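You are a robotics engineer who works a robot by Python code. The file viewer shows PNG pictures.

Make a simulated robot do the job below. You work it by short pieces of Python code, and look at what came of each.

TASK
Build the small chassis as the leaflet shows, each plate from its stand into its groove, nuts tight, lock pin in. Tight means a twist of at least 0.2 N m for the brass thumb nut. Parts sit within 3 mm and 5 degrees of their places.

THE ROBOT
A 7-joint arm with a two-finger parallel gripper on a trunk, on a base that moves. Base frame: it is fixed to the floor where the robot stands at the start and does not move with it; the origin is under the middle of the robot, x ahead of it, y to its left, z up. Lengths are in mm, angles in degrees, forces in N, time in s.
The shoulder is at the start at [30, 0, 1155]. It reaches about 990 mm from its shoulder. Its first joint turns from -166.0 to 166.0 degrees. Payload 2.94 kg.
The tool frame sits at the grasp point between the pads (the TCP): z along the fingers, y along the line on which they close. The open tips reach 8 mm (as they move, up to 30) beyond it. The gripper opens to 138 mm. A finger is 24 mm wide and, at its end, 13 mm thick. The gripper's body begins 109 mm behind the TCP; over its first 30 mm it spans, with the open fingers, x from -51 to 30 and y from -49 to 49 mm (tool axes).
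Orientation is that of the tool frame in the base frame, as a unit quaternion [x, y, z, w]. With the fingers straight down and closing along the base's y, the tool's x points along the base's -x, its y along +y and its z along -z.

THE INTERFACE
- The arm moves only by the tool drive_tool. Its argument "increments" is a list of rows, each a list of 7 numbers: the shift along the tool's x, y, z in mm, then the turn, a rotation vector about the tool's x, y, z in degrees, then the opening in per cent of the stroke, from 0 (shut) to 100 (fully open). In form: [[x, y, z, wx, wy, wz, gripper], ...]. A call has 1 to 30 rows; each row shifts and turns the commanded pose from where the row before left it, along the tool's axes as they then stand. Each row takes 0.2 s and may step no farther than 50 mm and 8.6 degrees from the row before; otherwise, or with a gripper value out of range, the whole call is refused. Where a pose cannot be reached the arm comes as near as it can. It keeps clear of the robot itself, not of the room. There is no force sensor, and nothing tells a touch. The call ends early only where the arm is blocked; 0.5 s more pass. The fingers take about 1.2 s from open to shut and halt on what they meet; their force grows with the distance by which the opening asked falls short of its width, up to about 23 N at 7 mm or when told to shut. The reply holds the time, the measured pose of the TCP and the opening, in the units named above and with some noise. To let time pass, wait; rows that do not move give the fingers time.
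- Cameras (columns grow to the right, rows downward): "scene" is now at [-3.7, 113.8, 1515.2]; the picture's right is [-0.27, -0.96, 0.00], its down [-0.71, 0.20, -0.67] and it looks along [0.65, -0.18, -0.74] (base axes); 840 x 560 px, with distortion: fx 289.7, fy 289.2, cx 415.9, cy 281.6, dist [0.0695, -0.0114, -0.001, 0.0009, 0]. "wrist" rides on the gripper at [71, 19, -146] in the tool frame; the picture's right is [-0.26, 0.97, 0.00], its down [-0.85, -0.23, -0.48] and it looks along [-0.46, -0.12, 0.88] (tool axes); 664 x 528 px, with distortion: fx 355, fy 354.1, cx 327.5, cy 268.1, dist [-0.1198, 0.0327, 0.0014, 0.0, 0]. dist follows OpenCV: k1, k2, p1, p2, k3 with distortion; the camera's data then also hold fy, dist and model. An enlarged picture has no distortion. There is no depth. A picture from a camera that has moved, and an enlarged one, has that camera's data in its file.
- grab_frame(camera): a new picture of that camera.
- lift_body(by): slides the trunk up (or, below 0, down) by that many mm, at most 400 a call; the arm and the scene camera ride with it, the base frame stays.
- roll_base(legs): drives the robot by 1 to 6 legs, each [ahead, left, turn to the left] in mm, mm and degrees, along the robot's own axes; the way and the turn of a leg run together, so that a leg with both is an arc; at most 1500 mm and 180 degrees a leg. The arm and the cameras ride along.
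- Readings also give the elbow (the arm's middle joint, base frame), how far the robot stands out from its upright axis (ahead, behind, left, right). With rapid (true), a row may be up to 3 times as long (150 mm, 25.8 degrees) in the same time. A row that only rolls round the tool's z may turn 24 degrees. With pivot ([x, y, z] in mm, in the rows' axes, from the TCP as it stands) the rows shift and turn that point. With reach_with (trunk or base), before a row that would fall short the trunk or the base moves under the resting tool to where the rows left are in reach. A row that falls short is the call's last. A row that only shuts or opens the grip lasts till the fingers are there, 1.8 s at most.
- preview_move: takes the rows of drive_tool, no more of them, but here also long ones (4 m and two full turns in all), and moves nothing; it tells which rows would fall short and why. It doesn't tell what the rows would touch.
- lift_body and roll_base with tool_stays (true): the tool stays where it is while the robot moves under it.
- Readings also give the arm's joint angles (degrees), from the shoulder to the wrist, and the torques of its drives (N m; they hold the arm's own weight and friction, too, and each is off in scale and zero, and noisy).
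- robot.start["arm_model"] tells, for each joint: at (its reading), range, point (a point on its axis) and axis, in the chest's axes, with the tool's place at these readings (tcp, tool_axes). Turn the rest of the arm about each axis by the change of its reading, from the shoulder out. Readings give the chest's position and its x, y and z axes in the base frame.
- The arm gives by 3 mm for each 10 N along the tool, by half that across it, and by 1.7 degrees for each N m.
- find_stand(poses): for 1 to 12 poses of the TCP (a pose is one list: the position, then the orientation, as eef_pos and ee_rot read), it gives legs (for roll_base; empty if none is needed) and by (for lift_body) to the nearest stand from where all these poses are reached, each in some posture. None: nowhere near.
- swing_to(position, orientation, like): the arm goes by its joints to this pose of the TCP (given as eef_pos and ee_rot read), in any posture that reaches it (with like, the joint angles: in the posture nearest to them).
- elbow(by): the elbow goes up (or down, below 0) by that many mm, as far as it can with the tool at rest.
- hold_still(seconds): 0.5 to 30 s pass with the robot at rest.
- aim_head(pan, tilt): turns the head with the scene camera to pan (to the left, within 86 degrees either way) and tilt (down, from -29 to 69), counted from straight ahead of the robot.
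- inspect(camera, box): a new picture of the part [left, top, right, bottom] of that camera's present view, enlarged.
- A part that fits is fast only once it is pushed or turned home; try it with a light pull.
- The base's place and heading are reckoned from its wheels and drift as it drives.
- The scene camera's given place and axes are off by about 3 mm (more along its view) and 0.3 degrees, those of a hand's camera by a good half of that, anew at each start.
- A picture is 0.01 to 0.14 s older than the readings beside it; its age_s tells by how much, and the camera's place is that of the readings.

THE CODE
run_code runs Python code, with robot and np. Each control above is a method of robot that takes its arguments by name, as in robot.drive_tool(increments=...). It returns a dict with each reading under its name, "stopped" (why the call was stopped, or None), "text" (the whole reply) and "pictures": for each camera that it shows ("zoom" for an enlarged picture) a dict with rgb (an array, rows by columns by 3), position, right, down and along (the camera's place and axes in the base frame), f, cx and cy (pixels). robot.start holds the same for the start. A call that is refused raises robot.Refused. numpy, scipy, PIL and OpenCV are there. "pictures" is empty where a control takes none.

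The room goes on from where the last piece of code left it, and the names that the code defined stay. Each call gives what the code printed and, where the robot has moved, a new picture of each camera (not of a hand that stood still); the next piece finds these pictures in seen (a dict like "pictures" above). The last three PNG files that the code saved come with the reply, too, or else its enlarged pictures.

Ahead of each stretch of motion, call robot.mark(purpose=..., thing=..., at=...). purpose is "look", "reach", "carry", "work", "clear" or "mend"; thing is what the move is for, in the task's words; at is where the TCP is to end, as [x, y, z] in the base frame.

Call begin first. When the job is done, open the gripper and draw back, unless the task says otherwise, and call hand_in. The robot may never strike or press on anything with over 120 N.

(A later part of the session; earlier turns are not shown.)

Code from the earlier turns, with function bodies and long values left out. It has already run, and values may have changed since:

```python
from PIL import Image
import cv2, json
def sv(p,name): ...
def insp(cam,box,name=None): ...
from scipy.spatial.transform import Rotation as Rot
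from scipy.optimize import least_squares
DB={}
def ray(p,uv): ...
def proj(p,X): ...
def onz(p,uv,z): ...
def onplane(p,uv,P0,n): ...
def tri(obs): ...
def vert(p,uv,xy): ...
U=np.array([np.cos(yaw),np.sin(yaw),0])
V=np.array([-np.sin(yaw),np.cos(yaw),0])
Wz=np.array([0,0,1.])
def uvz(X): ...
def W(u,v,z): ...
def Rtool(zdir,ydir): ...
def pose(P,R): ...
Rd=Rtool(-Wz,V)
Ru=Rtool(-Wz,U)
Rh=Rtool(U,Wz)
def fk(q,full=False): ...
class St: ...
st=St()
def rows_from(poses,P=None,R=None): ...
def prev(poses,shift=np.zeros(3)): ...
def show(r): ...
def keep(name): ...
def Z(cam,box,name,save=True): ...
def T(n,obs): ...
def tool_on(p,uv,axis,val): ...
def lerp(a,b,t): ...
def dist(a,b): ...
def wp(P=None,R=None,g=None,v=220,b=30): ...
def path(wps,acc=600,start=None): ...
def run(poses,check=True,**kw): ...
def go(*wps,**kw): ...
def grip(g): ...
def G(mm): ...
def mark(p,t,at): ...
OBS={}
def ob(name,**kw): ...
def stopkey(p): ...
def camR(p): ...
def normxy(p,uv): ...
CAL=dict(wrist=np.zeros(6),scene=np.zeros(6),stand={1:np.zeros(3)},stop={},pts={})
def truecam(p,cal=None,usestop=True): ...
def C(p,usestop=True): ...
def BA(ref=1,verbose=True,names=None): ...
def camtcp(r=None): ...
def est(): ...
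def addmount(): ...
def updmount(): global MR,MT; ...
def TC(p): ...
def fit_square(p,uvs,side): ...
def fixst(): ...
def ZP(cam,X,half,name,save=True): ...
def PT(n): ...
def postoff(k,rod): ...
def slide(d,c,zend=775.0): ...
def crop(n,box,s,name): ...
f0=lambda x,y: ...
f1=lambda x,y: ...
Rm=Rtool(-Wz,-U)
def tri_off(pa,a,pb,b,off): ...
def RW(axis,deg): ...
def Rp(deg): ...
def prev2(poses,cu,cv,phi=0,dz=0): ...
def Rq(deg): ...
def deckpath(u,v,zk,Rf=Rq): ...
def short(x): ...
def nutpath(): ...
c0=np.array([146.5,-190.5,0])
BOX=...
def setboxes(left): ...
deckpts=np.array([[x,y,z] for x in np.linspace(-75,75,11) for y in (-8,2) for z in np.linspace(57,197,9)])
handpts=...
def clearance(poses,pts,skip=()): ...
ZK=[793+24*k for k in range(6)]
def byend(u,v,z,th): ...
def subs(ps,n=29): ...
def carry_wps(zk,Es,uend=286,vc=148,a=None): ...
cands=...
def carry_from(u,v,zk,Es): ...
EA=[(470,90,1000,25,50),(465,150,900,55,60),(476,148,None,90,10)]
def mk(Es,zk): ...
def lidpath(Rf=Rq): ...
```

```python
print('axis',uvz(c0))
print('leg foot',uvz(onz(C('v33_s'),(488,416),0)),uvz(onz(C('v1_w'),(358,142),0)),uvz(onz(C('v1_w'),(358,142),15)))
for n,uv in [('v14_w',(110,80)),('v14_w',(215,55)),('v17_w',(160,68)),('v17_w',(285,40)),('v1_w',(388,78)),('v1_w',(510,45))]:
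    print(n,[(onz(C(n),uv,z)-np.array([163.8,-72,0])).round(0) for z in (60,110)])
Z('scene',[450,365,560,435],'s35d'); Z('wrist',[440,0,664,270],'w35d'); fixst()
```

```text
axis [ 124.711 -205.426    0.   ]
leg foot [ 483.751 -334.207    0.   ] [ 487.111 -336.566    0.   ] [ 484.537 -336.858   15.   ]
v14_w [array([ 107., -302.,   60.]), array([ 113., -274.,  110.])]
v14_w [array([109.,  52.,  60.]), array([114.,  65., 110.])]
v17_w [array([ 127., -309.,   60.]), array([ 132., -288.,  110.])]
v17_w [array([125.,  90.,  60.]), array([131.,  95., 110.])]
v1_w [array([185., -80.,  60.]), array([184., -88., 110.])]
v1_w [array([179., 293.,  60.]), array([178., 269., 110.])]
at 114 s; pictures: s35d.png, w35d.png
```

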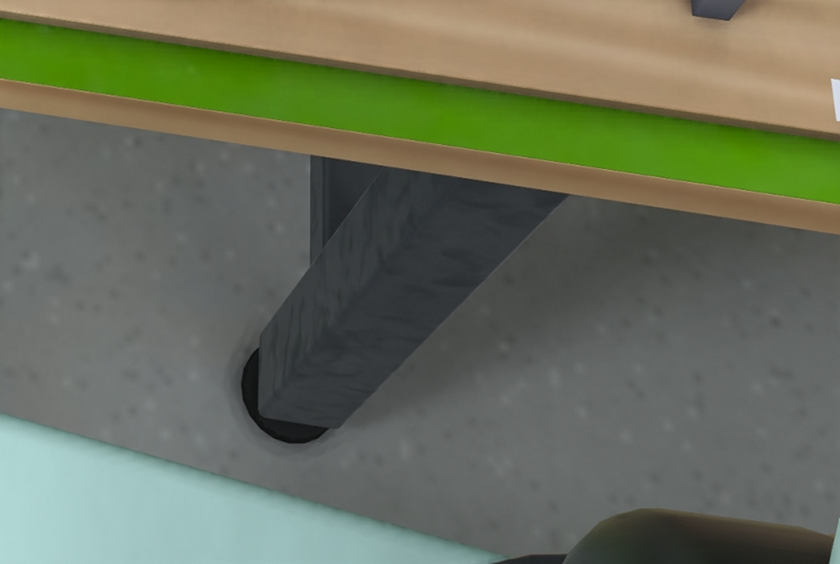

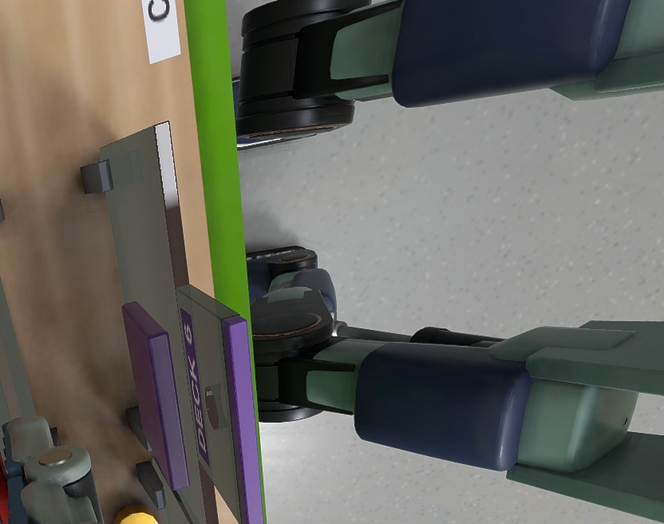

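```python
mark('carry','red plate',W(286,148,795))
a=uvz(st.P)
go(wp(W(a[0],a[1],1005),v=120,b=10),wp(W(a[0],a[1],1190),v=220))
est()
Z('wrist',[275,70,365,210],'w36b'); ZP('scene',W(a[0],a[1],1080),60,'s36a'); fixst()
r0=st.r
r=robot.roll_base(legs=[[11,-19,70]]); print(r['text'])
def rebase(r0,r):
    A0=np.array(r0['chest axes']).T; A1=np.array(r['chest axes']).T
    ang=np.degrees(np.arctan2(A1[1,0],A1[0,0])-np.arctan2(A0[1,0],A0[0,0])); Rz=RW(Wz,ang)
    p0=np.array(r0['chest position'])*[1,1,0]; p1=np.array(r['chest position'])*[1,1,0]
    st.P=p1+Rz@(st.P-p0); st.R=Rz@st.R; print('turned',ang)
rebase(r0,r); show(r); st.stand=3
r=robot.aim_head(pan=-42,tilt=52); show(r); est()
```

```text
8 rows
t 116.5 stopped None | uvz [ 528.656 -264.61  1189.1  ] err [ 0.156 -3.21  -0.9  ] roterr [ 0.333 -0.144 -0.3  ] gap 4.3
  q [ -8.7  -0.8 -10.8 105.2   0.   75.4 -98.1] tq [ 0.41 -6.55 -0.52 -7.82  0.22 -0.03 -0.25] base [145.3, -194.0, 0.0] chest [146.6, -190.5, 1155.3]
  offsets cam [ 0.3 -0.7 -0.3] eef [ 0.2 -3.2 -0.9] fk [-0.3 -2.6 -0.2]
t: 119.9
eef_pos: [307.7, 183.4, 1188.4]
ee_rot: [0.994, -0.11, -0.002, -0.002]
finger_gap: 4.3
joint angles: [-8.7, -0.8, -10.9, 105.1, 0.1, 75.4, -98.2]
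joint torques: [0.74, -6.86, -0.62, -7.92, 0.23, 0.02, -0.25]
elbow: [184.7, -144.0, 1513.2]
trunk travel left (down, up): [-375.0, 79.0]
robot x, y, heading: [167.3, -197.0, 71.2]
stands out: [458.0, 283.0, 283.0, 283.0]
chest position: [163.3, -198.7, 1156.0]
chest axes: [[0.3181, 0.948, -0.0001], [-0.948, 0.3181, 0.0002], [0.0002, 0.0, 1.0]]
head pan, tilt: [15.0, 53.9]
turned 71.45662783975601
t 119.9 stopped None | uvz [ 325.967  148.527 1188.4  ] err [ 4.017 -0.987 -1.6  ] roterr [ 0.252  0.203 -0.386] gap 4.3
  q [ -8.7  -0.8 -10.9 105.1   0.1  75.4 -98.2] tq [ 0.74 -6.86 -0.62 -7.92  0.23  0.02 -0.25] base [167.3, -197.0, 71.2] chest [163.3, -198.7, 1156.0]
t 121.6 stopped None | uvz [ 325.779  148.649 1188.3  ] err [ 3.829 -0.866 -1.7  ] roterr [ 0.252  0.203 -0.386] gap 4.3
  q [ -8.7  -0.8 -10.9 105.1   0.1  75.4 -98.2] tq [ 0.28 -6.87 -0.4  -8.06  0.13  0.08 -0.2 ] base [167.3, -197.0, 71.2] chest [163.1, -198.6, 1156.0]
  offsets cam [ 2.1  1.7 -0.5] eef [ 3.8 -0.9 -1.7] fk [ 222.3 -423.6    1.1]
at 122 s; pictures: scene, wrist, w36b.png, s36a.png
```

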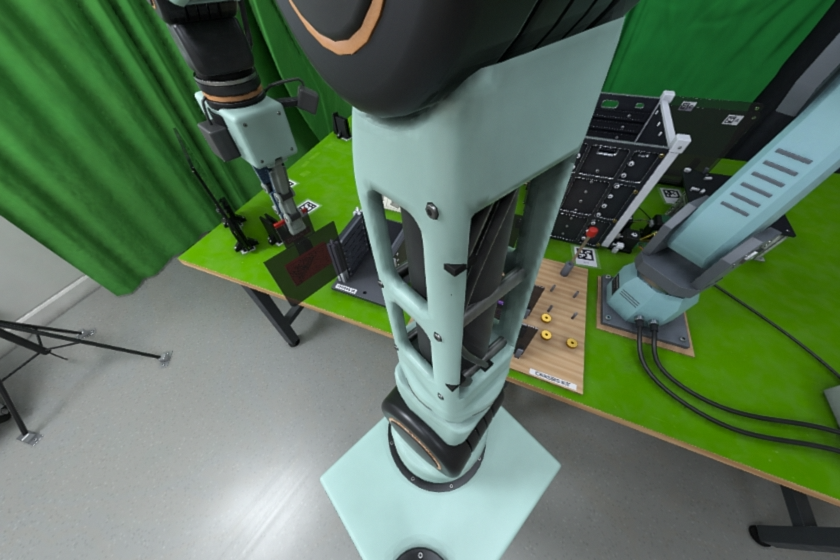

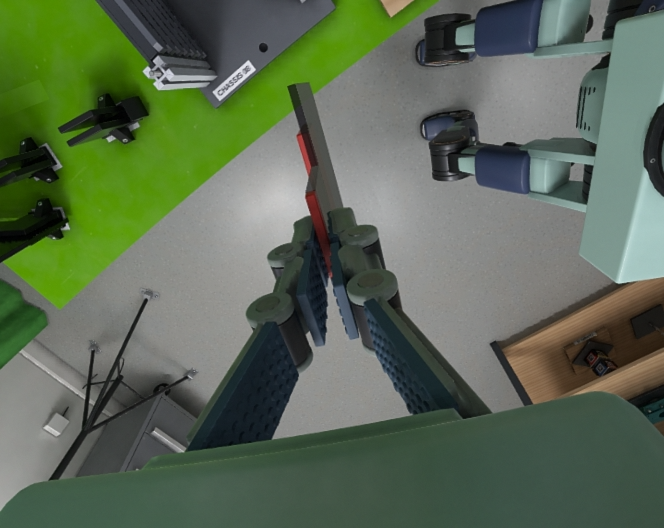

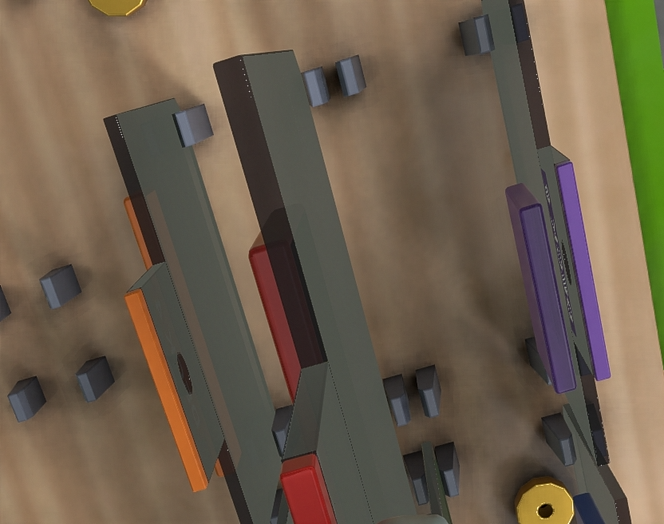

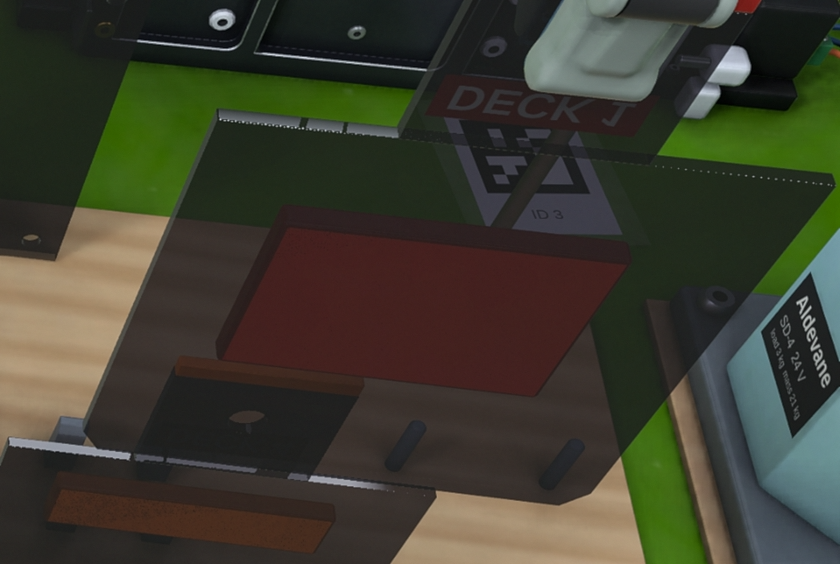

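```python
def est(pr=True):
    a=camtcp(); b=st.mP; c=np.array(st.r['chest axes']).T@fk(st.r['joint angles'])[0]+np.array(st.r['chest position'])
    if pr: print('  offsets cam',uvz(a-st.P).round(1),'eef',uvz(b-st.P).round(1),'fk',uvz(c-st.P).round(1))
    return (a+b+c)/3
st.P=est()+0.7*Wz
keep('v37'); Z('wrist',[135,0,345,125],'w37a'); Z('scene',[515,290,605,400],'s37a'); Z('scene',[255,205,395,315],'s37b'); fixst()
```

```text
offsets cam [ 2.1  1.7 -0.5] eef [ 3.8 -0.9 -1.7] fk [ 2.5 -0.6  1. ]
at 122 s; pictures: w37a.png, s37a.png, s37b.png
```

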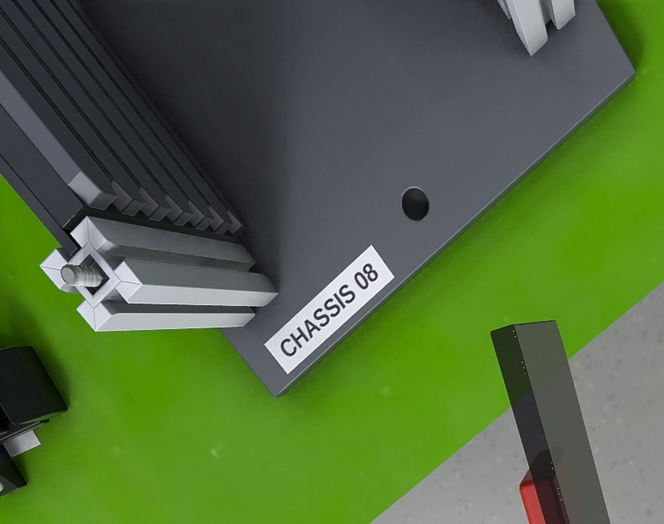

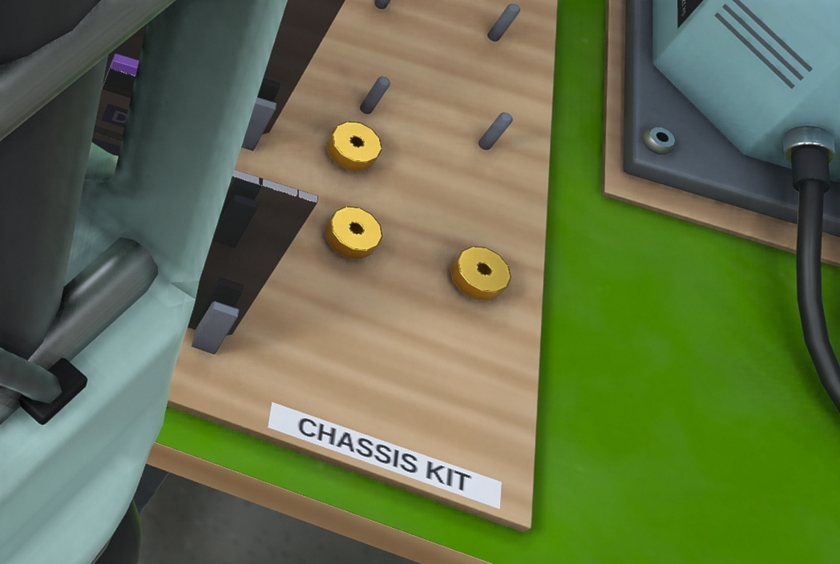

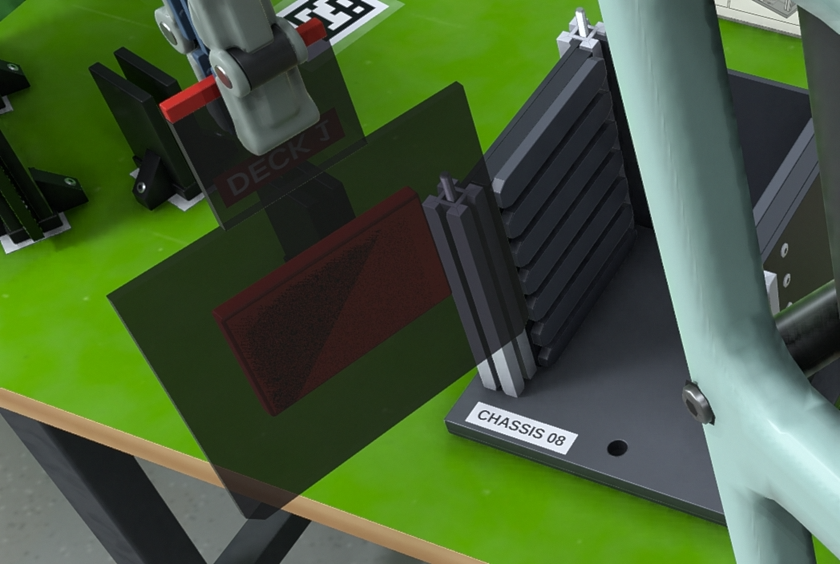

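```python
ob('tFL',w37a=(67,273),s37b=(446,178)); ob('hole',w37a=(415,203.5),s37b=(617.5,448)); ob('cFL',w37a=(277,397),s37b=(445,422)); ob('cFR',w37a=(636,72)); ob('clab1',w37a=(395,278),s37b=(566,455)); ob('clab2',w37a=(372,245),s37b=(578,435)); ob('tBL',s37b=(580,11))
ob('nut1',s37a=(484,269)); ob('nut2',s37a=(357,228.5)); ob('nut3',s37a=(357,141.5)); ob('bFR',s37a=(531,526)); ob('screw',s37a=(660,137)); ob('lab1',s37a=(500,508)); ob('lab2',s37a=(268,427))
ob('h37',w37a=(514,325),s37b=(464,87))
CAL['stand'][3]=np.zeros(3)
BA(ref=3,verbose=['t','hole','c','nut','red','or','wh','ye','pin','lid','h37'])
# deck shape from s36a / w36b (stand 2)
p=C('s36a'); q=DB['w36b']; s=CAL['stand'][2]
X,e=tri([(C('s36a'),(834,185)),(C('w36b'),(244,57))]); print(uvz(X),e)
n=C('w36b'); n=np.stack([n['right'],n['down'],n['along']],1)@TC('w36b')['right'][None].T if False else None
for uv in [(217,121),(834,185),(83,432),(107,455),(590,492),(562,505),(399,137),(648,163)]: print(uvz(onplane(p,uv,X,U)).round(1))
```

```text
cost 405.2167411072911 wrist [-0.502  0.026  0.295 -0.148 -0.117  0.113] +- [0.287 0.924 1.709 0.039 0.039 0.042] 
scene [-2.953  2.626 -3.931  0.114 -0.116  0.19 ] +- [0.736 1.449 1.494 0.06  0.051 0.042] {0: array([-5.705,  2.738,  0.192]), 1: array([-0.233,  1.645,  0.099]), 2: array([-0.334, -1.65 ,  0.113]), 3: array([0., 0., 0.])}
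big [('tFL', 's37b', np.float64(5.4)), ('cFL', 's1a', np.float64(3.6)), ('L_tRf', 'w5e', np.float64(3.5)), ('whLt', 'w5d', np.float64(4.8))]
nut1 [ 538.1 -453.9  782.6] [1.3 2.7 2. ]
nut2 [ 538.1 -388.9  782.5] [1.  2.6 2. ]
nut3 [ 593.7 -383.1  782.3] [1.  2.9 2. ]
nut4 [ 477.7 -132.   781.3] [0.9 2.2 2. ]
pin [ 786.3 -416.9  965. ] [4.8 4.6 4. ]
tFL [508.1 235.3 952.8] [2.4 2.2 2. ]
tBL [658.5 235.3 952.7] [2.5 2.9 2. ]
tFR [507.8  58.6 952.9] [1.6 2.3 1.9]
hole [485.1 147.1 775.9] [2.  2.1 2. ]
tBR [658.3  58.6 953. ] [1.7 3.  2. ]
cBL [680.5 257.  775.4] [2.6 3.  2.1]
cFR [464.8  36.7 773.7] [1.5 2.1 2. ]
lidh [ 806.1 -230.6  930.9] [1.4 3.9 2.3]
cBR [680.   36.9 775.1] [1.6 3.1 2.1]
clab1 [469.  174.1 775.9] [2.1 2.  2. ]
clab2 [485.  174.2 775.5] [2.1 2.1 2. ]
top8a [646.9 246.3 936.8] [2.6 2.8 2.2]
cFL [465.1 256.7 775.5] [2.5 2.  2. ]
red1 [ 527.2 -264.6  937.2] [0.8 2.5 2. ]
or1 [ 588.4 -264.5  936.7] [0.8 2.8 2. ]
redL [ 529.6 -234.2  959.5] [0.8 2.5 2. ]
redR [ 529.3 -293.9  964.5] [0.8 2.6 2. ]
whRt [ 521.6 -131.6  963.9] [0.9 2.4 2. ]
whLt [520.4 -70.  962.1] [1.1 2.4 2. ]
yeR [ 586.3 -131.6  963. ] [0.9 2.7 2. ]
yeL [586.4 -70.5 962.4] [1.1 2.7 2. ]
whsh [522.4 -26.4 908.3] [1.3 2.4 2. ]
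h37 [ 403.8  114.5 1132.5] [1.9 1.8 2.1]
[ 525.235 -338.637 1133.847] [1.134 1.134]
[ 525.2 -191.5 1133.1]
[ 525.2 -340.  1133.1]
[ 525.2 -191.6  999.8]
[ 525.2 -201.4  989.8]
[ 525.2 -340.5  999.8]
[ 525.2 -335.8  991.9]
[ 525.2 -235.8 1134.1]
[ 525.2 -295.7 1134. ]
at 122 s; pictures: none, as the robot has not moved
```

```python
for k,v in CAL['stop'].items():
    s=v/([.5,.5,.5,.08,.08,.08] if k[0]=='wrist' else [.3,.3,.2,.02,.02,.02])
    if np.abs(s).max()>2.2: print(k[:5],v)
```

```text
('scene', 3, np.float64(76.3), np.float64(-194.0), np.float64(1508.7)) [ 0.241  0.153  0.139  0.03  -0.035 -1.505]
('wrist', 3, np.float64(371.4), np.float64(150.4), np.float64(1335.0)) [ 9.584 -8.482 -0.116 -0.01  -0.16  -1.723]
at 122 s; pictures: none, as the robot has not moved
```

```python
import inspect as _i
def BA(ref=None,verbose=True,names=None):
    ref=st.stand if ref is None else ref
    names=[n for n in (names or OBS) if len(OBS[n])>=2]
    ol=[(i,DB[k],normxy(DB[k],uv),k,n) for i,n in enumerate(names) for k,uv in OBS[n].items()]
    stops=sorted({stopkey(o[1]) for o in ol}); rep={stopkey(o[1]):o[1] for o in ol}
    stands=sorted({o[1]['stand'] for o in ol}-{ref})
    X0=np.array([tri([(C(k),uv) for k,uv in OBS[n].items()])[0] for n in names])
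    ns=len(stops); nt=len(stands); si={k:i for i,k in enumerate(stops)}
    oi=np.array([o[0] for o in ol]); os_=np.array([si[stopkey(o[1])] for o in ol]); oxy=np.array([o[2] for o in ol])
    ow=np.array([min(o[1]['f'],1800)/0.8 for o in ol])
    R0=np.array([camR(rep[k]) for k in stops]); P0=np.array([rep[k]['position'] for k in stops],float)
    isw=np.array([k[0]=='wrist' for k in stops]); sti=np.array([stands.index(k[1]) if k[1]!=ref else nt for k in stops])
    sig=np.where(isw[:,None],[.5,.5,.5,.08,.08,.08],[.3,.3,.2,.02,.02,.02])
    o1=12+3*nt; o2=o1+6*ns
    def res(x):
        d=np.where(isw[:,None],x[:6],x[6:12]); n=x[o1:o2].reshape(-1,6); s=np.r_[x[12:o1],0,0,0].reshape(-1,3)[sti]; X=x[o2:].reshape(-1,3)
        Rs=Rot.from_rotvec(np.radians(s[:,2:])*[0,0,1]).as_matrix()
        Pc=np.einsum('nij,nj->ni',Rs,P0+np.einsum('nij,nj->ni',R0,d[:,:3])+n[:,:3])+s*[1,1,0]
        Rc=Rs@Rot.from_rotvec(np.radians(n[:,3:])).as_matrix()@R0@Rot.from_rotvec(np.radians(d[:,3:])).as_matrix()
        c=np.einsum('nij,ni->nj',Rc[os_],X[oi]-Pc[os_])
        return np.concatenate([((c[:,:2]/c[:,2:]-oxy)*ow[:,None]).ravel(),x[:6]/[1.7,1.7,2.5,.17,.17,.17],x[6:12]/[3,3,4.5,.3,.3,.3],(x[12:o1].reshape(-1,3)/[50,50,5]).ravel(),(n/sig).ravel()])
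    x0=np.r_[CAL['wrist'],CAL['scene'],np.concatenate([CAL['stand'].get(s,np.zeros(3)) for s in stands]),np.concatenate([CAL['stop'].get(k,np.zeros(6)) for k in stops]),X0.ravel()]
    s=least_squares(res,x0,loss='soft_l1',f_scale=2.0,x_scale='jac',max_nfev=60); x=s.x
    CAL.update(wrist=x[:6],scene=x[6:12],stand={**{k:x[12+3*i:15+3*i] for i,k in enumerate(stands)},ref:np.zeros(3)},stop={k:x[o1+6*i:o1+6*i+6] for i,k in enumerate(stops)},pts=dict(zip(names,x[o2:].reshape(-1,3))))
    e=np.linalg.norm(s.fun[:2*len(ol)].reshape(-1,2),axis=1)
    print('cost %.0f'%s.cost,'wrist',x[:6],'big',[(o[4],o[3],round(float(x_),1)) for o,x_ in zip(ol,e) if x_>3.5])
    if verbose:
        for n in names:
            if verbose is True or any(n.startswith(v) for v in verbose): print(n,uvz(CAL['pts'][n]).round(1))
BA(verbose=False); print(CAL['stand'],CAL['scene'])
O=np.zeros(3)
def W(u,v,z): return O+u*U+v*V+z*Wz
def uvz(X): X=np.array(X,float)-O; return np.array([X@U,X@V,X[2]])
def duvz(X): return np.array([X@U,X@V,X[2]])
def setframe():
    global U,V,O,Rd,Ru,Rm,Rh
    p=CAL['pts']; a=p['tBL']-p['tFL']+p['tBR']-p['tFR']; b=p['tFL']-p['tFR']+p['tBL']-p['tBR']
    d=a[:2]+np.array([b[1],-b[0]]); y=np.arctan2(d[1],d[0]); U=np.array([np.cos(y),np.sin(y),0]); V=np.array([-np.sin(y),np.cos(y),0])
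    c=(p['tBL']+p['tFL']+p['tBR']+p['tFR'])/4; O=c*[1,1,0]-583.9*U-147.2*V
    Rd=Rtool(-Wz,V); Ru=Rtool(-Wz,U); Rm=Rtool(-Wz,-U); Rh=Rtool(U,Wz); print('yaw',np.degrees(y),'O',O)
setframe()
for n in ['tFL','tFR','tBL','tBR','hole','nut1','nut2','nut3','nut4','yeR','yeL','or1','cFL','cFR']: print(n,PT(n).round(1))
def show(r):
    st.r=r
    P=np.array(r['eef_pos']); R=Rot.from_quat(r['ee_rot']).as_matrix(); st.mP=P; st.mR=R
    print('t',r['t'],'stopped',r['stopped'],'| uvz',uvz(P).round(1),'err',duvz(P-st.P).round(1),'roterr',duvz(np.degrees(Rot.from_matrix(R@st.R.T).as_rotvec())).round(2),'gap',r['finger_gap'])
    print('  q',np.array(r['joint angles']),'tq',np.array(r['joint torques']))
def est(pr=True):
    a=camtcp(); b=st.mP; c=np.array(st.r['chest axes']).T@fk(st.r['joint angles'])[0]+np.array(st.r['chest position'])
    if pr: print('  offsets cam',duvz(a-st.P).round(1),'eef',duvz(b-st.P).round(1),'fk',duvz(c-st.P).round(1))
    return (a+b+c)/3
def clearance(poses,pts,skip=()):
    out={}
    for i,(p,r,g) in enumerate(poses):
        X=p+pts@r.T-O; X=np.stack([X@U,X@V,X[:,2]],1)
        for k,(lo,hi) in BOX.items():
            if k in skip: continue
            d=np.linalg.norm(np.maximum(0,np.maximum(np.array(lo)-X,X-np.array(hi))),axis=1).min()
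            if k not in out or d<out[k][0]: out[k]=(round(d,1),i)
    return {k:(float(v[0]),v[1]) for k,v in out.items() if v[0]<45}
print(uvz(st.P))
```

```text
cost 139 wrist [-0.375  0.168  0.606 -0.137 -0.121  0.103] big [('tFL', 's37b', 4.0), ('whLt', 'w5d', 5.0)]
{0: array([-11.935,  -1.137,   1.872]), 1: array([-6.526, -2.839,  1.863]), 2: array([-6.373, -6.122,  1.863]), 3: array([0., 0., 0.])} [-3.362  1.535 -3.274  0.046 -0.114  0.13 ]
yaw 8.007694688517638 O [-6.915 -4.246  0.   ]
tFL [509.  235.4 952.7]
tFR [508.7  58.9 953. ]
tBL [658.9 235.5 952.7]
tBR [659.  59. 953.]
hole [485.9 147.2 776.1]
nut1 [ 539.3 -453.6  782.1]
nut2 [ 539.3 -388.6  782.1]
nut3 [ 594.9 -382.7  781.8]
nut4 [ 478.8 -131.6  781.4]
yeR [ 587.3 -131.1  963. ]
yeL [587.2 -70.  962.4]
or1 [ 589.5 -264.   936.6]
cFL [465.8 256.7 775.7]
cFR [465.6  36.9 773.9]
[ 336.529  143.103 1190.296]
at 122 s; pictures: none, as the robot has not moved
```

```python
c0=np.array(st.r['chest position'])*[1,1,0]; print('axis',uvz(c0))
BOX['tabs']=([458,116,700],[500,178,701])
P1,R1=byend(440,150,880,48)
wps=[wp(P1,RW(Wz,15)@R1,b=80),wp(*byend(474,147.5,812,90),b=10),wp(W(289,147.5,797),Rq(90),v=80)]
ps=path(wps); print(len(ps),clearance(ps,deckpts),clearance(ps,handpts))
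print(prev(subs(ps,28)+[(W(370,148,793),Rq(90),0),(W(456,148,793),Rq(90),0)]))
```

```text
axis [ 141.283 -216.143    0.   ]
17 {'chassis': (10.0, 16), 'table': (32.0, 16)} {}
every row is in reach
at 122 s; pictures: scene, wrist
```

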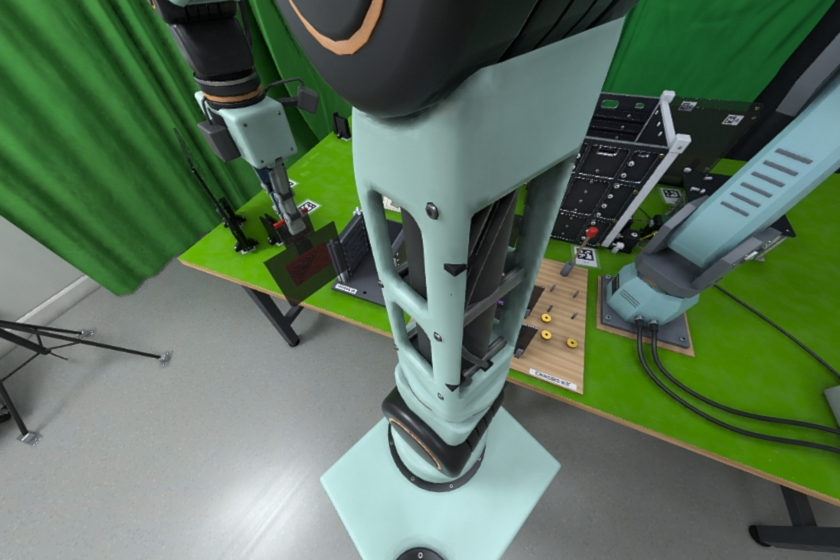

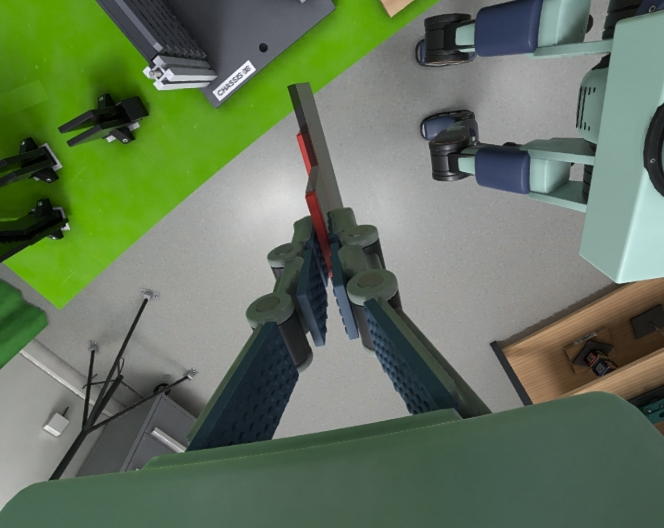

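```python
for n,uv in [('crate',(492,343)),('crate',(612,285)),('tripod foot',(150,294)),('tripod foot',(192,374)),('cabinet',(165,393))]:
    print(n,[uvz(onz(C('v37_w'),uv,z)).round(0) for z in (0,400,700)])
r=run(ps); est(); addmount(); updmount()
```

```text
crate [array([-1023.,   114.,     0.]), array([-598.,  110.,  400.]), array([-279.,  107.,  700.])]
crate [array([-1055.,  -508.,     0.]), array([-620., -326.,  400.]), array([-294., -189.,  700.])]
tripod foot [array([ 175., 1275.,    0.]), array([241., 923., 400.]), array([291., 659., 700.])]
tripod foot [array([-293., 1490.,    0.]), array([ -86., 1073.,  400.]), array([ 69., 761., 700.])]
cabinet [array([-308., 1734.,    0.]), array([ -97., 1244.,  400.]), array([ 61., 877., 700.])]
t 125.9 stopped None | uvz [289.2 149.1 794.4] err [ 0.2  1.6 -2.6] roterr [ 0.38  0.55 -0.44] gap 4.3
  q [-49.1  85.5  -0.3  99.1 -67.2  87.4  94.5] tq [  0.5  -12.45  -1.93   1.82   0.23   3.23  -0.25]
  offsets cam [-0.3  2.2 -1.3] eef [ 0.2  1.6 -2.6] fk [-1.5  1.5 -0.8]
at 126 s; pictures: scene, wrist
```

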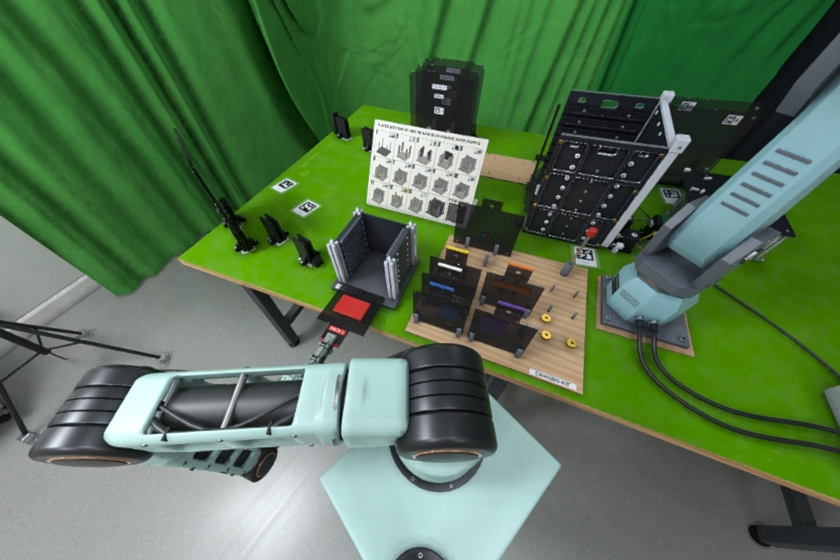

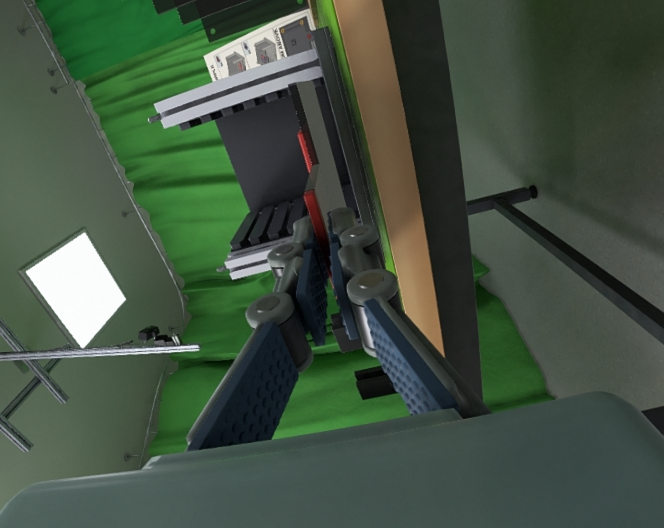

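```python
keep('v38'); Z('wrist',[265,40,355,130],'w38a'); Z('scene',[315,262,405,335],'s38a'); Z('wrist',[140,15,360,290],'w38b'); fixst()
```

```text
at 126 s; pictures: w38a.png, s38a.png, w38b.png
```

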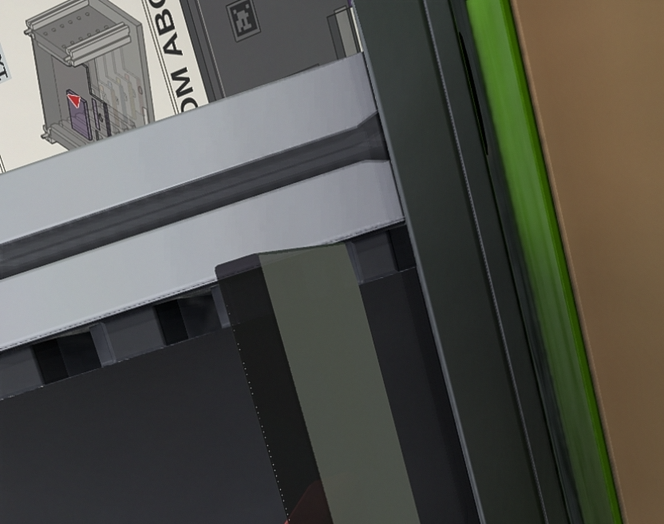

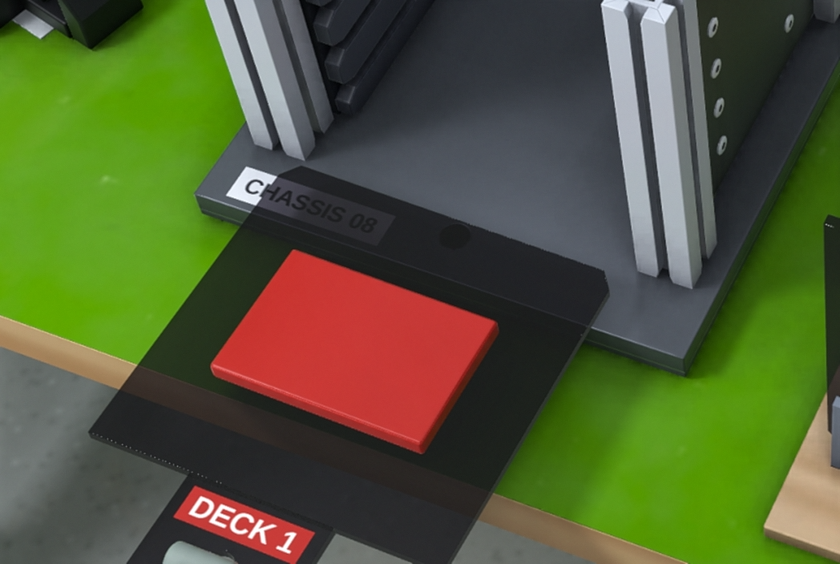

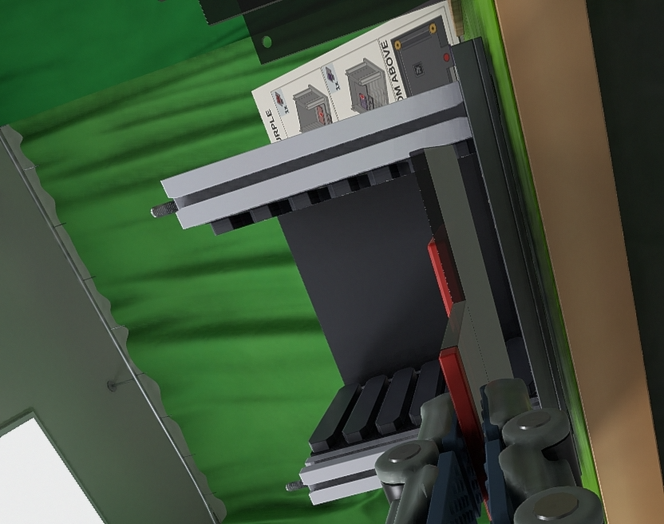

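```python
Z('scene',[305,280,385,350],'s38b'); fixst()
def enh(n,name,gain=2.5,box=None,s=1):
    a=np.array(DB[n]['rgb']).astype(float)/255; a=np.clip(a*gain,0,1)**0.8; im=Image.fromarray((a*255).astype(np.uint8))
    if box: im=im.crop(box)
    im.resize((im.width*s,im.height*s),Image.BICUBIC).save(name)
Z('wrist',[170,60,330,150],'w38c',False); fixst(); enh('w38c','w38c.png',3)
enh('w38a','w38e.png',3,(150,200,450,350),3)
```

```text
at 126 s; pictures: s38b.png, w38c.png, w38e.png
```

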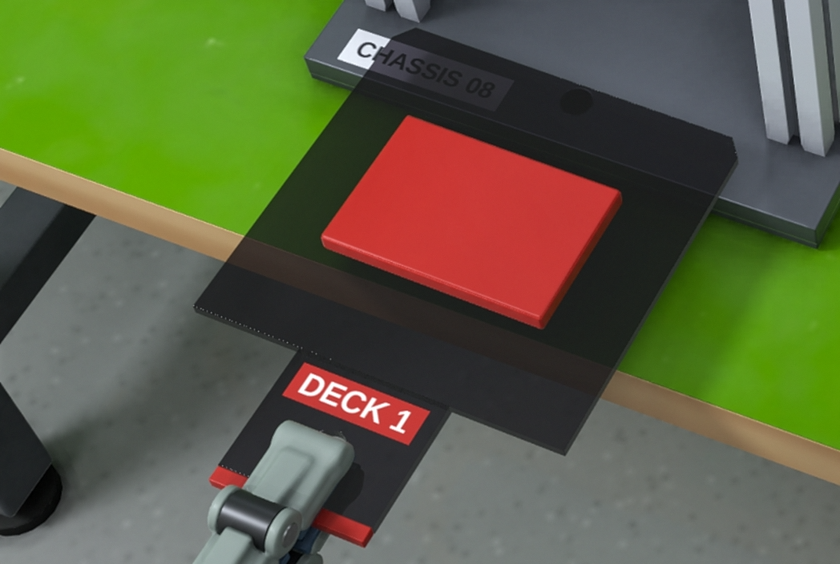

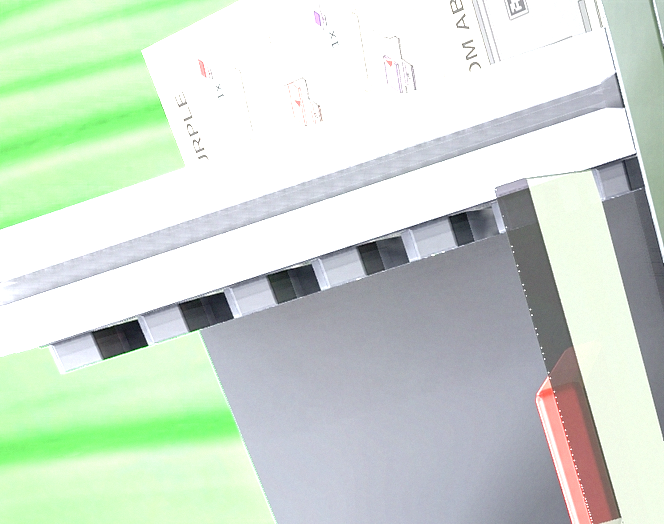

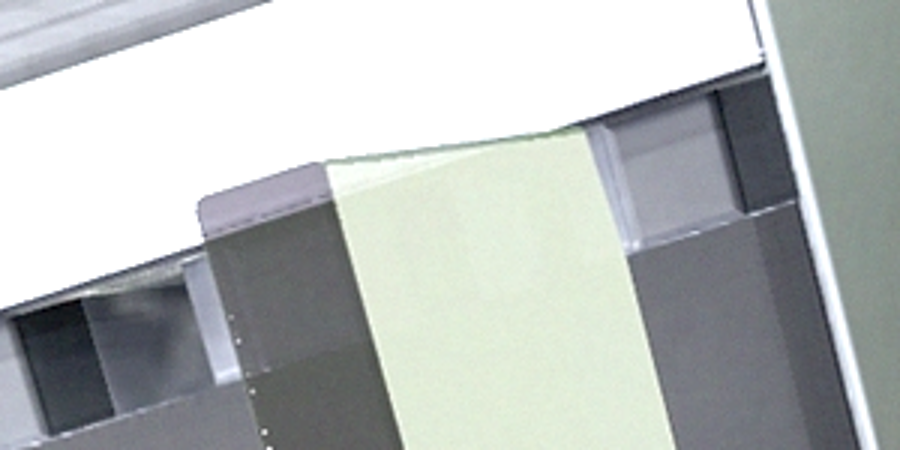

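```python
ob('cFR',w38b=(452,45),s38a=(686,362)); ob('cFL',s38a=(196,194)); ob('hole',s38a=(455,236)); ob('tFR',w38b=(151,211.5)); ob('tFL',w38b=(286,487.5))
ob('qFRa',w38b=(183,228),s38a=(603,5)); ob('qFRb',w38b=(161,180),s38a=(668,23))
ob('fFRa',w38a=(405,220),s38a=(640,273)); ob('fFRb',w38a=(362,52),s38a=(696,288))
ob('h38n',w38a=(259,254),s38b=(566,455)); ob('h38f',w38a=(333.3,243.7),s38b=(736,163))
del OBS['tFL']['s37b']; del OBS['whLt']['w5d']
BA(verbose=['h38','fFR','qFR','tF','cF','hole'])
p=C('w38a')
for uv,u in [((363.3,282.3),523),((230,326),523),((222.7,328.3),531),((187.7,339.3),531),((166.7,345.7),523)]: print(uvz(onplane(p,uv,W(u,0,0),U)).round(1))
p=C('w38c')
for uv in [(62,375),(103,362),(152,345),(194,331),(238,317),(279,304),(326,289),(366,275),(416,259),(457,246)]: print(uvz(onplane(p,uv,W(523,0,0),U)).round(1))
zn=PT('h38n')[2]+4; zf=PT('h38f')[2]+4
for n,uv,z in [('nL',(194,307),zn),('nR',(567,449),zn),('fLc',(391,39),zf),('fL',(415,28),zf),('fR',(733,137),zf),('fRc',(737,157),zf)]: print(n,uvz(onz(C('s38b'),uv,z)).round(1))
```

```text
cost 137 wrist [-0.372  0.752 -0.364 -0.12  -0.116  0.081] big []
tFL [509.1 235.2 954.3]
tFR [509.   58.7 954.2]
hole [486.1 147.  777.4]
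cFR [465.9  36.8 775.3]
cFL [465.9 256.4 777. ]
qFRa [497.1  70.7 936.7]
qFRb [497.1  46.9 936.8]
qFRc [521.   70.7 937.4]
fFRa [497.1  71.6 776.3]
fFRb [498.5  46.9 776.5]
h38n [343.9  74.2 791.2]
h38f [475.5  72.3 788.3]
[523.   78.6 786.3]
[523.   78.7 812. ]
[531.   78.7 814.2]
[531.   78.7 821.2]
[523.   78.7 824.4]
[523.   79.  932.3]
[523.   79.1 920.8]
[523.   78.8 907. ]
[523.   78.6 895.3]
[523.   78.6 883.2]
[523.   78.7 872.1]
[523.   78.7 859.4]
[523.   78.4 848.6]
[523.   78.4 835.4]
[523.   78.4 824.6]
nL [345.6 223.  795.2]
nR [344.4  73.8 795.2]
fLc [477.  220.9 792.3]
fL [485.1 215.  792.3]
fR [483.5  77.8 792.3]
fRc [475.8  72.5 792.3]
at 126 s; pictures: none, as the robot has not moved
```

```python
ZK=[794+24*k for k in range(6)]
p=C('w38b')
a=uvz(onplane(C('w38a'),(345,242),W(484,0,0),U)); b=uvz(onplane(p,(511,378),W(484.5,0,0),U)); print(a,b); roll=np.degrees((b[2]-a[2])/(b[1]-a[1])); print('roll',roll)
def deckfix(n,f,roll,zk,hw=74.4,vc=147.1):
    "n,f: near/far lower right corners (uvz). returns TCP pose that makes the plate level and centred"
    pitch=np.degrees(np.arctan2(f[2]-n[2],f[0]-n[0])); yw=np.degrees(np.arctan2(f[1]-n[1],f[0]-n[0]))
    dR=RW(U,-roll)@RW(V,pitch)@RW(Wz,-yw)
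    fr=W(*f); f2=st.P+dR@(fr-st.P); tgt=W(f[0],vc-hw,zk-2)
    print('pitch %.2f yaw %.2f roll %.2f'%(pitch,yw,roll),'shift',duvz(tgt-f2).round(1))
    return st.P+(tgt-f2),dR@st.R
P1,R1=deckfix(PT('h38n'),PT('h38f'),np.clip(roll,-0.6,0.6),ZK[0])
print(uvz(P1))
```

```text
[484.     72.359 786.643] [484.5   194.575 788.568]
roll 0.9023855410792758
pitch -1.25 yaw -0.83 roll 0.60 shift [-1.2 -2.3 -1.1]
[287.78  145.194 795.87 ]
at 126 s; pictures: none, as the robot has not moved
```

```python
ob('h38f',w38a=(345,242.3)); BA(verbose=['h38'])
a=uvz(onplane(C('w38a'),(420,523),W(484.5,0,0),U)); b=uvz(onplane(C('w38b'),(511,378),W(484.5,0,0),U)); print(a,b); roll=np.degrees((b[2]-a[2])/(b[1]-a[1])); print('roll',roll)
a=uvz(onplane(C('w38b'),(427,149),W(344,0,0),U)); b=uvz(onplane(C('w38b'),(465,301),W(344,0,0),U)); print(a,b)
P1,R1=deckfix(PT('h38n'),PT('h38f'),np.clip(roll,-0.6,0.6),ZK[0]); print(uvz(P1))
```

```text
cost 138 wrist [-0.372  0.747 -0.355 -0.12  -0.117  0.082] big []
h38n [343.9  74.3 791.2]
h38f [476.6  72.6 786.5]
[484.5   116.79  786.568] [484.5   194.588 788.576]
roll 1.4787236851214516
[344.     74.699 790.317] [344.    118.812 791.865]
pitch -2.02 yaw -0.70 roll 0.60 shift [-1.1 -2.2 -1.9]
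[287.852 145.312 795.123]
at 126 s; pictures: none, as the robot has not moved
```

```python
Z('wrist',[270,75,370,150],'w38f',False); Z('wrist',[285,140,385,220],'w38g',False); fixst()
def overlay(n,lines,name,gain=2.0,s=1,pts=None):
    a=np.array(DB[n]['rgb']).astype(float)/255; a=(np.clip(a*gain,0,1)**0.8*255).astype(np.uint8)
    a=cv2.resize(a,None,fx=s,fy=s,interpolation=cv2.INTER_CUBIC); p=C(n)
    for L,col in lines:
        for A,B in zip(L[:-1],L[1:]):
            q=proj(p,np.linspace(A,B,25)); q=(q+0.5)*s-0.5
            for x,y in q:
                if 0<=x<a.shape[1] and 0<=y<a.shape[0]: cv2.circle(a,(int(round(x*16)),int(round(y*16))),16,col,-1,cv2.LINE_AA,4)
    Image.fromarray(a).save(name)
L=[([W(484.5,78,786.2),W(484.5,215,786.2)],(255,0,0)),([W(343.9,74.3,791.2),W(343.9,223,791.2)],(255,0,0)),([W(343.9,74.3,795.2),W(343.9,223,795.2)],(255,255,0)),([W(465.9,37,776.5),W(465.9,257,776.5)],(0,255,255))]
overlay('w38f',L,'o1.png',s=2); overlay('w38g',L,'o2.png',s=2)
```

```text
at 126 s; pictures: o1.png, o2.png
```

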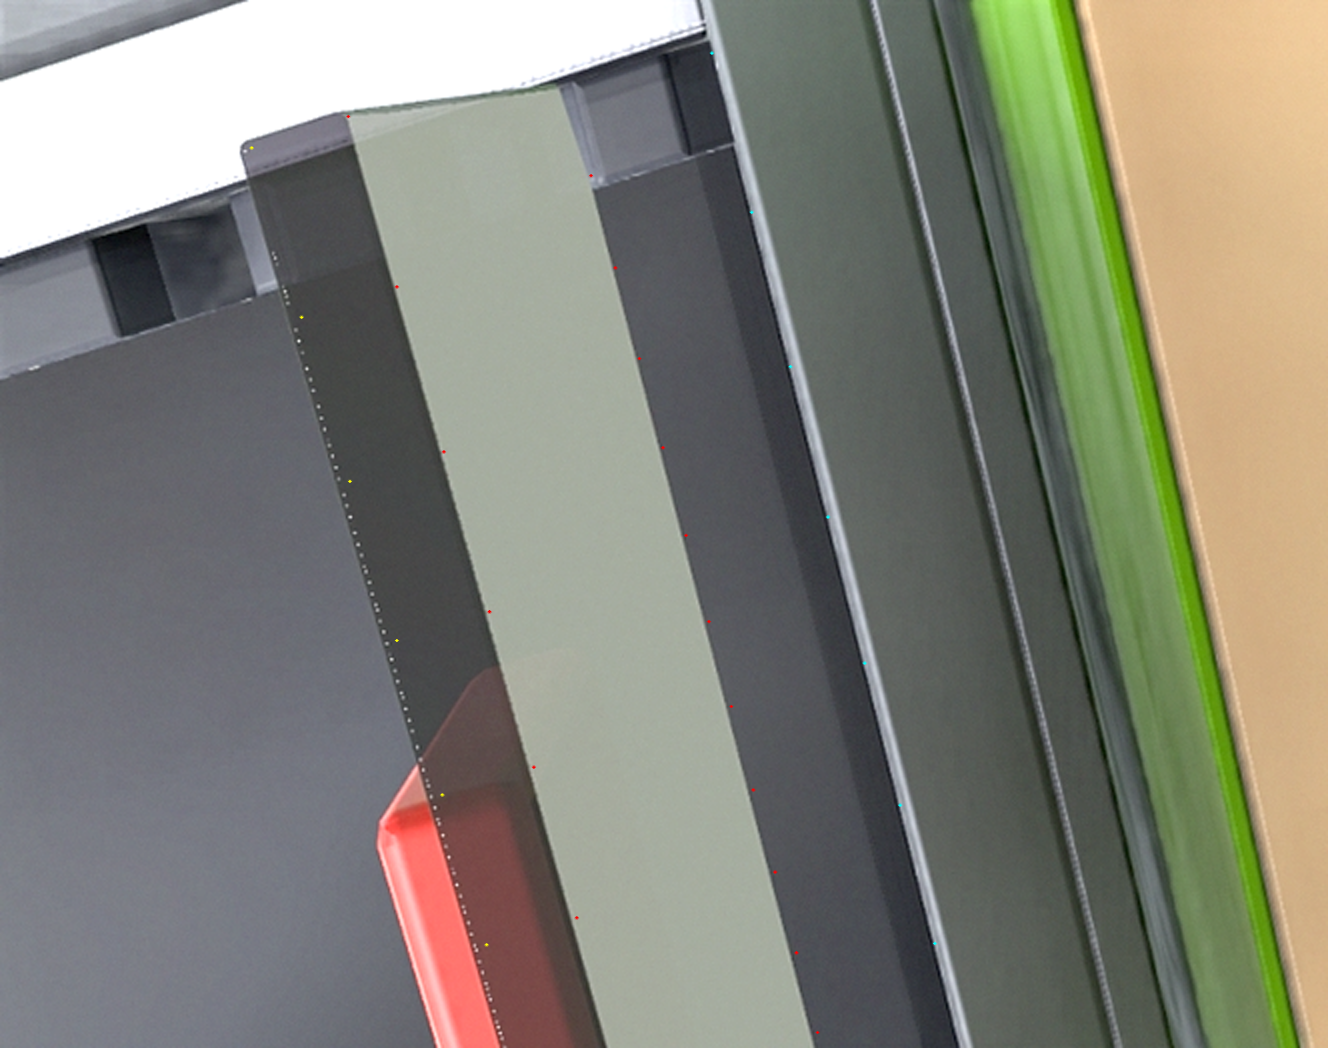

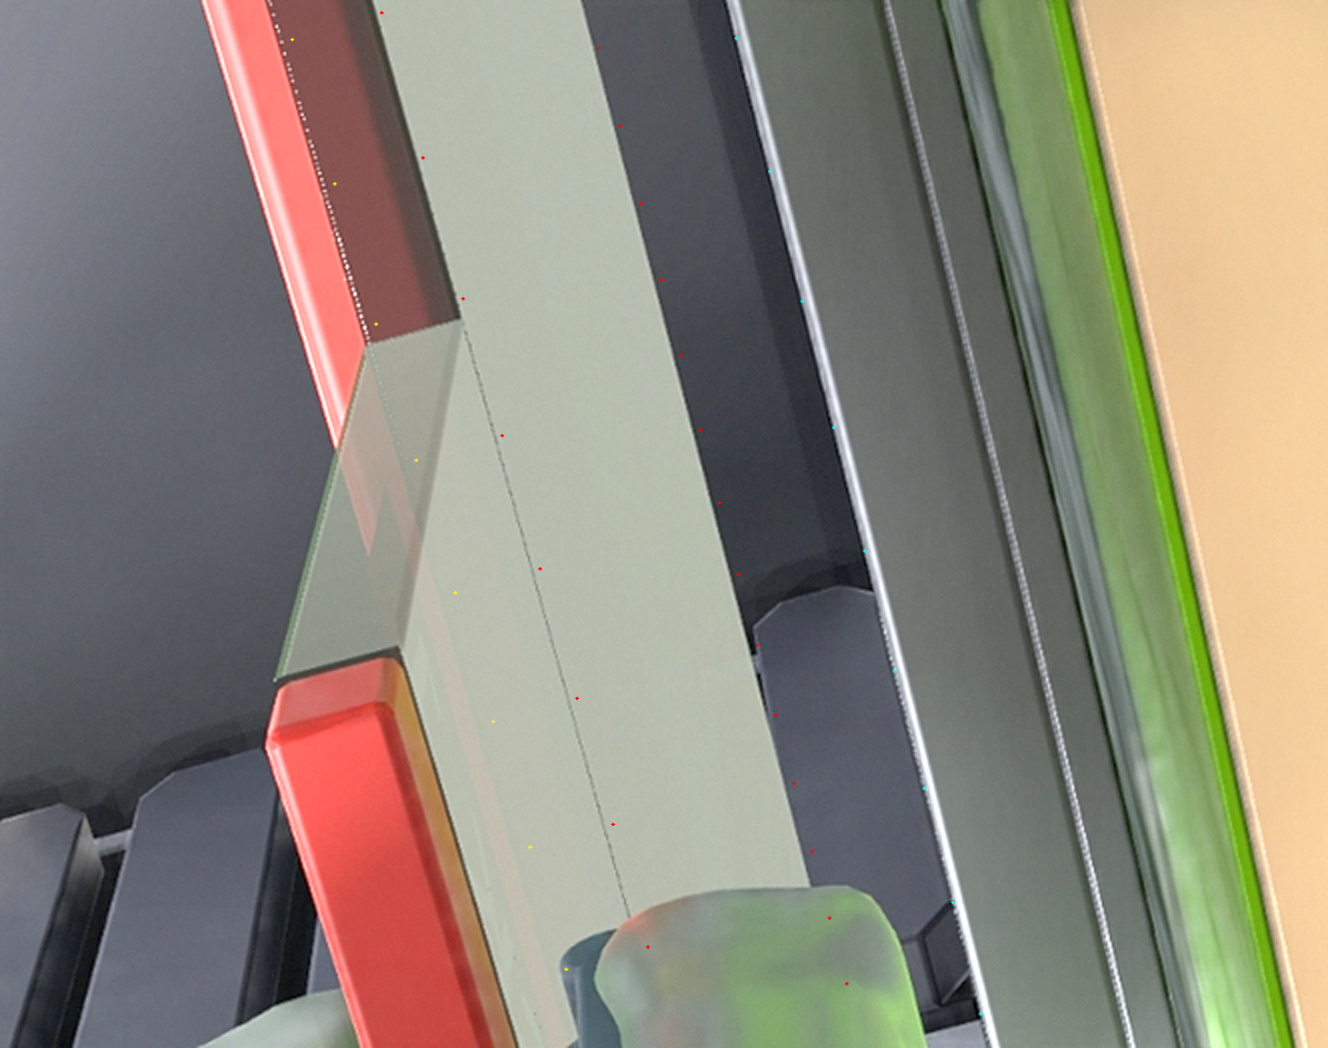

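```python
P1,R1=deckfix(PT('h38n'),PT('h38f'),0.4,ZK[0]); 
go(wp(P1+6*U,R1,v=30,b=4),wp(P1+32*U,v=40))
est(); 
Z('wrist',[265,40,355,130],'w39a',False); Z('scene',[315,262,405,335],'s39a'); fixst(); enh('w39a','w39a.png',2)
```

```text
pitch -2.02 yaw -0.70 roll 0.40 shift [-1.1 -2.2 -1.6]
6 rows
t 127.4 stopped None | uvz [319.4 146.9 794.3] err [-0.5  1.6 -1.1] roterr [ 0.4   0.06 -0.33] gap 4.3
  q [-47.4  87.2  -2.6 100.2 -70.   87.   95.9] tq [  0.22 -12.27  -2.41   1.83   0.4    3.24  -0.23]
  offsets cam [ 0.3  1.9 -0.5] eef [-0.5  1.6 -1.1] fk [ 0.7  2.  -1.6]
at 127 s; pictures: scene, wrist, s39a.png, w39a.png
```

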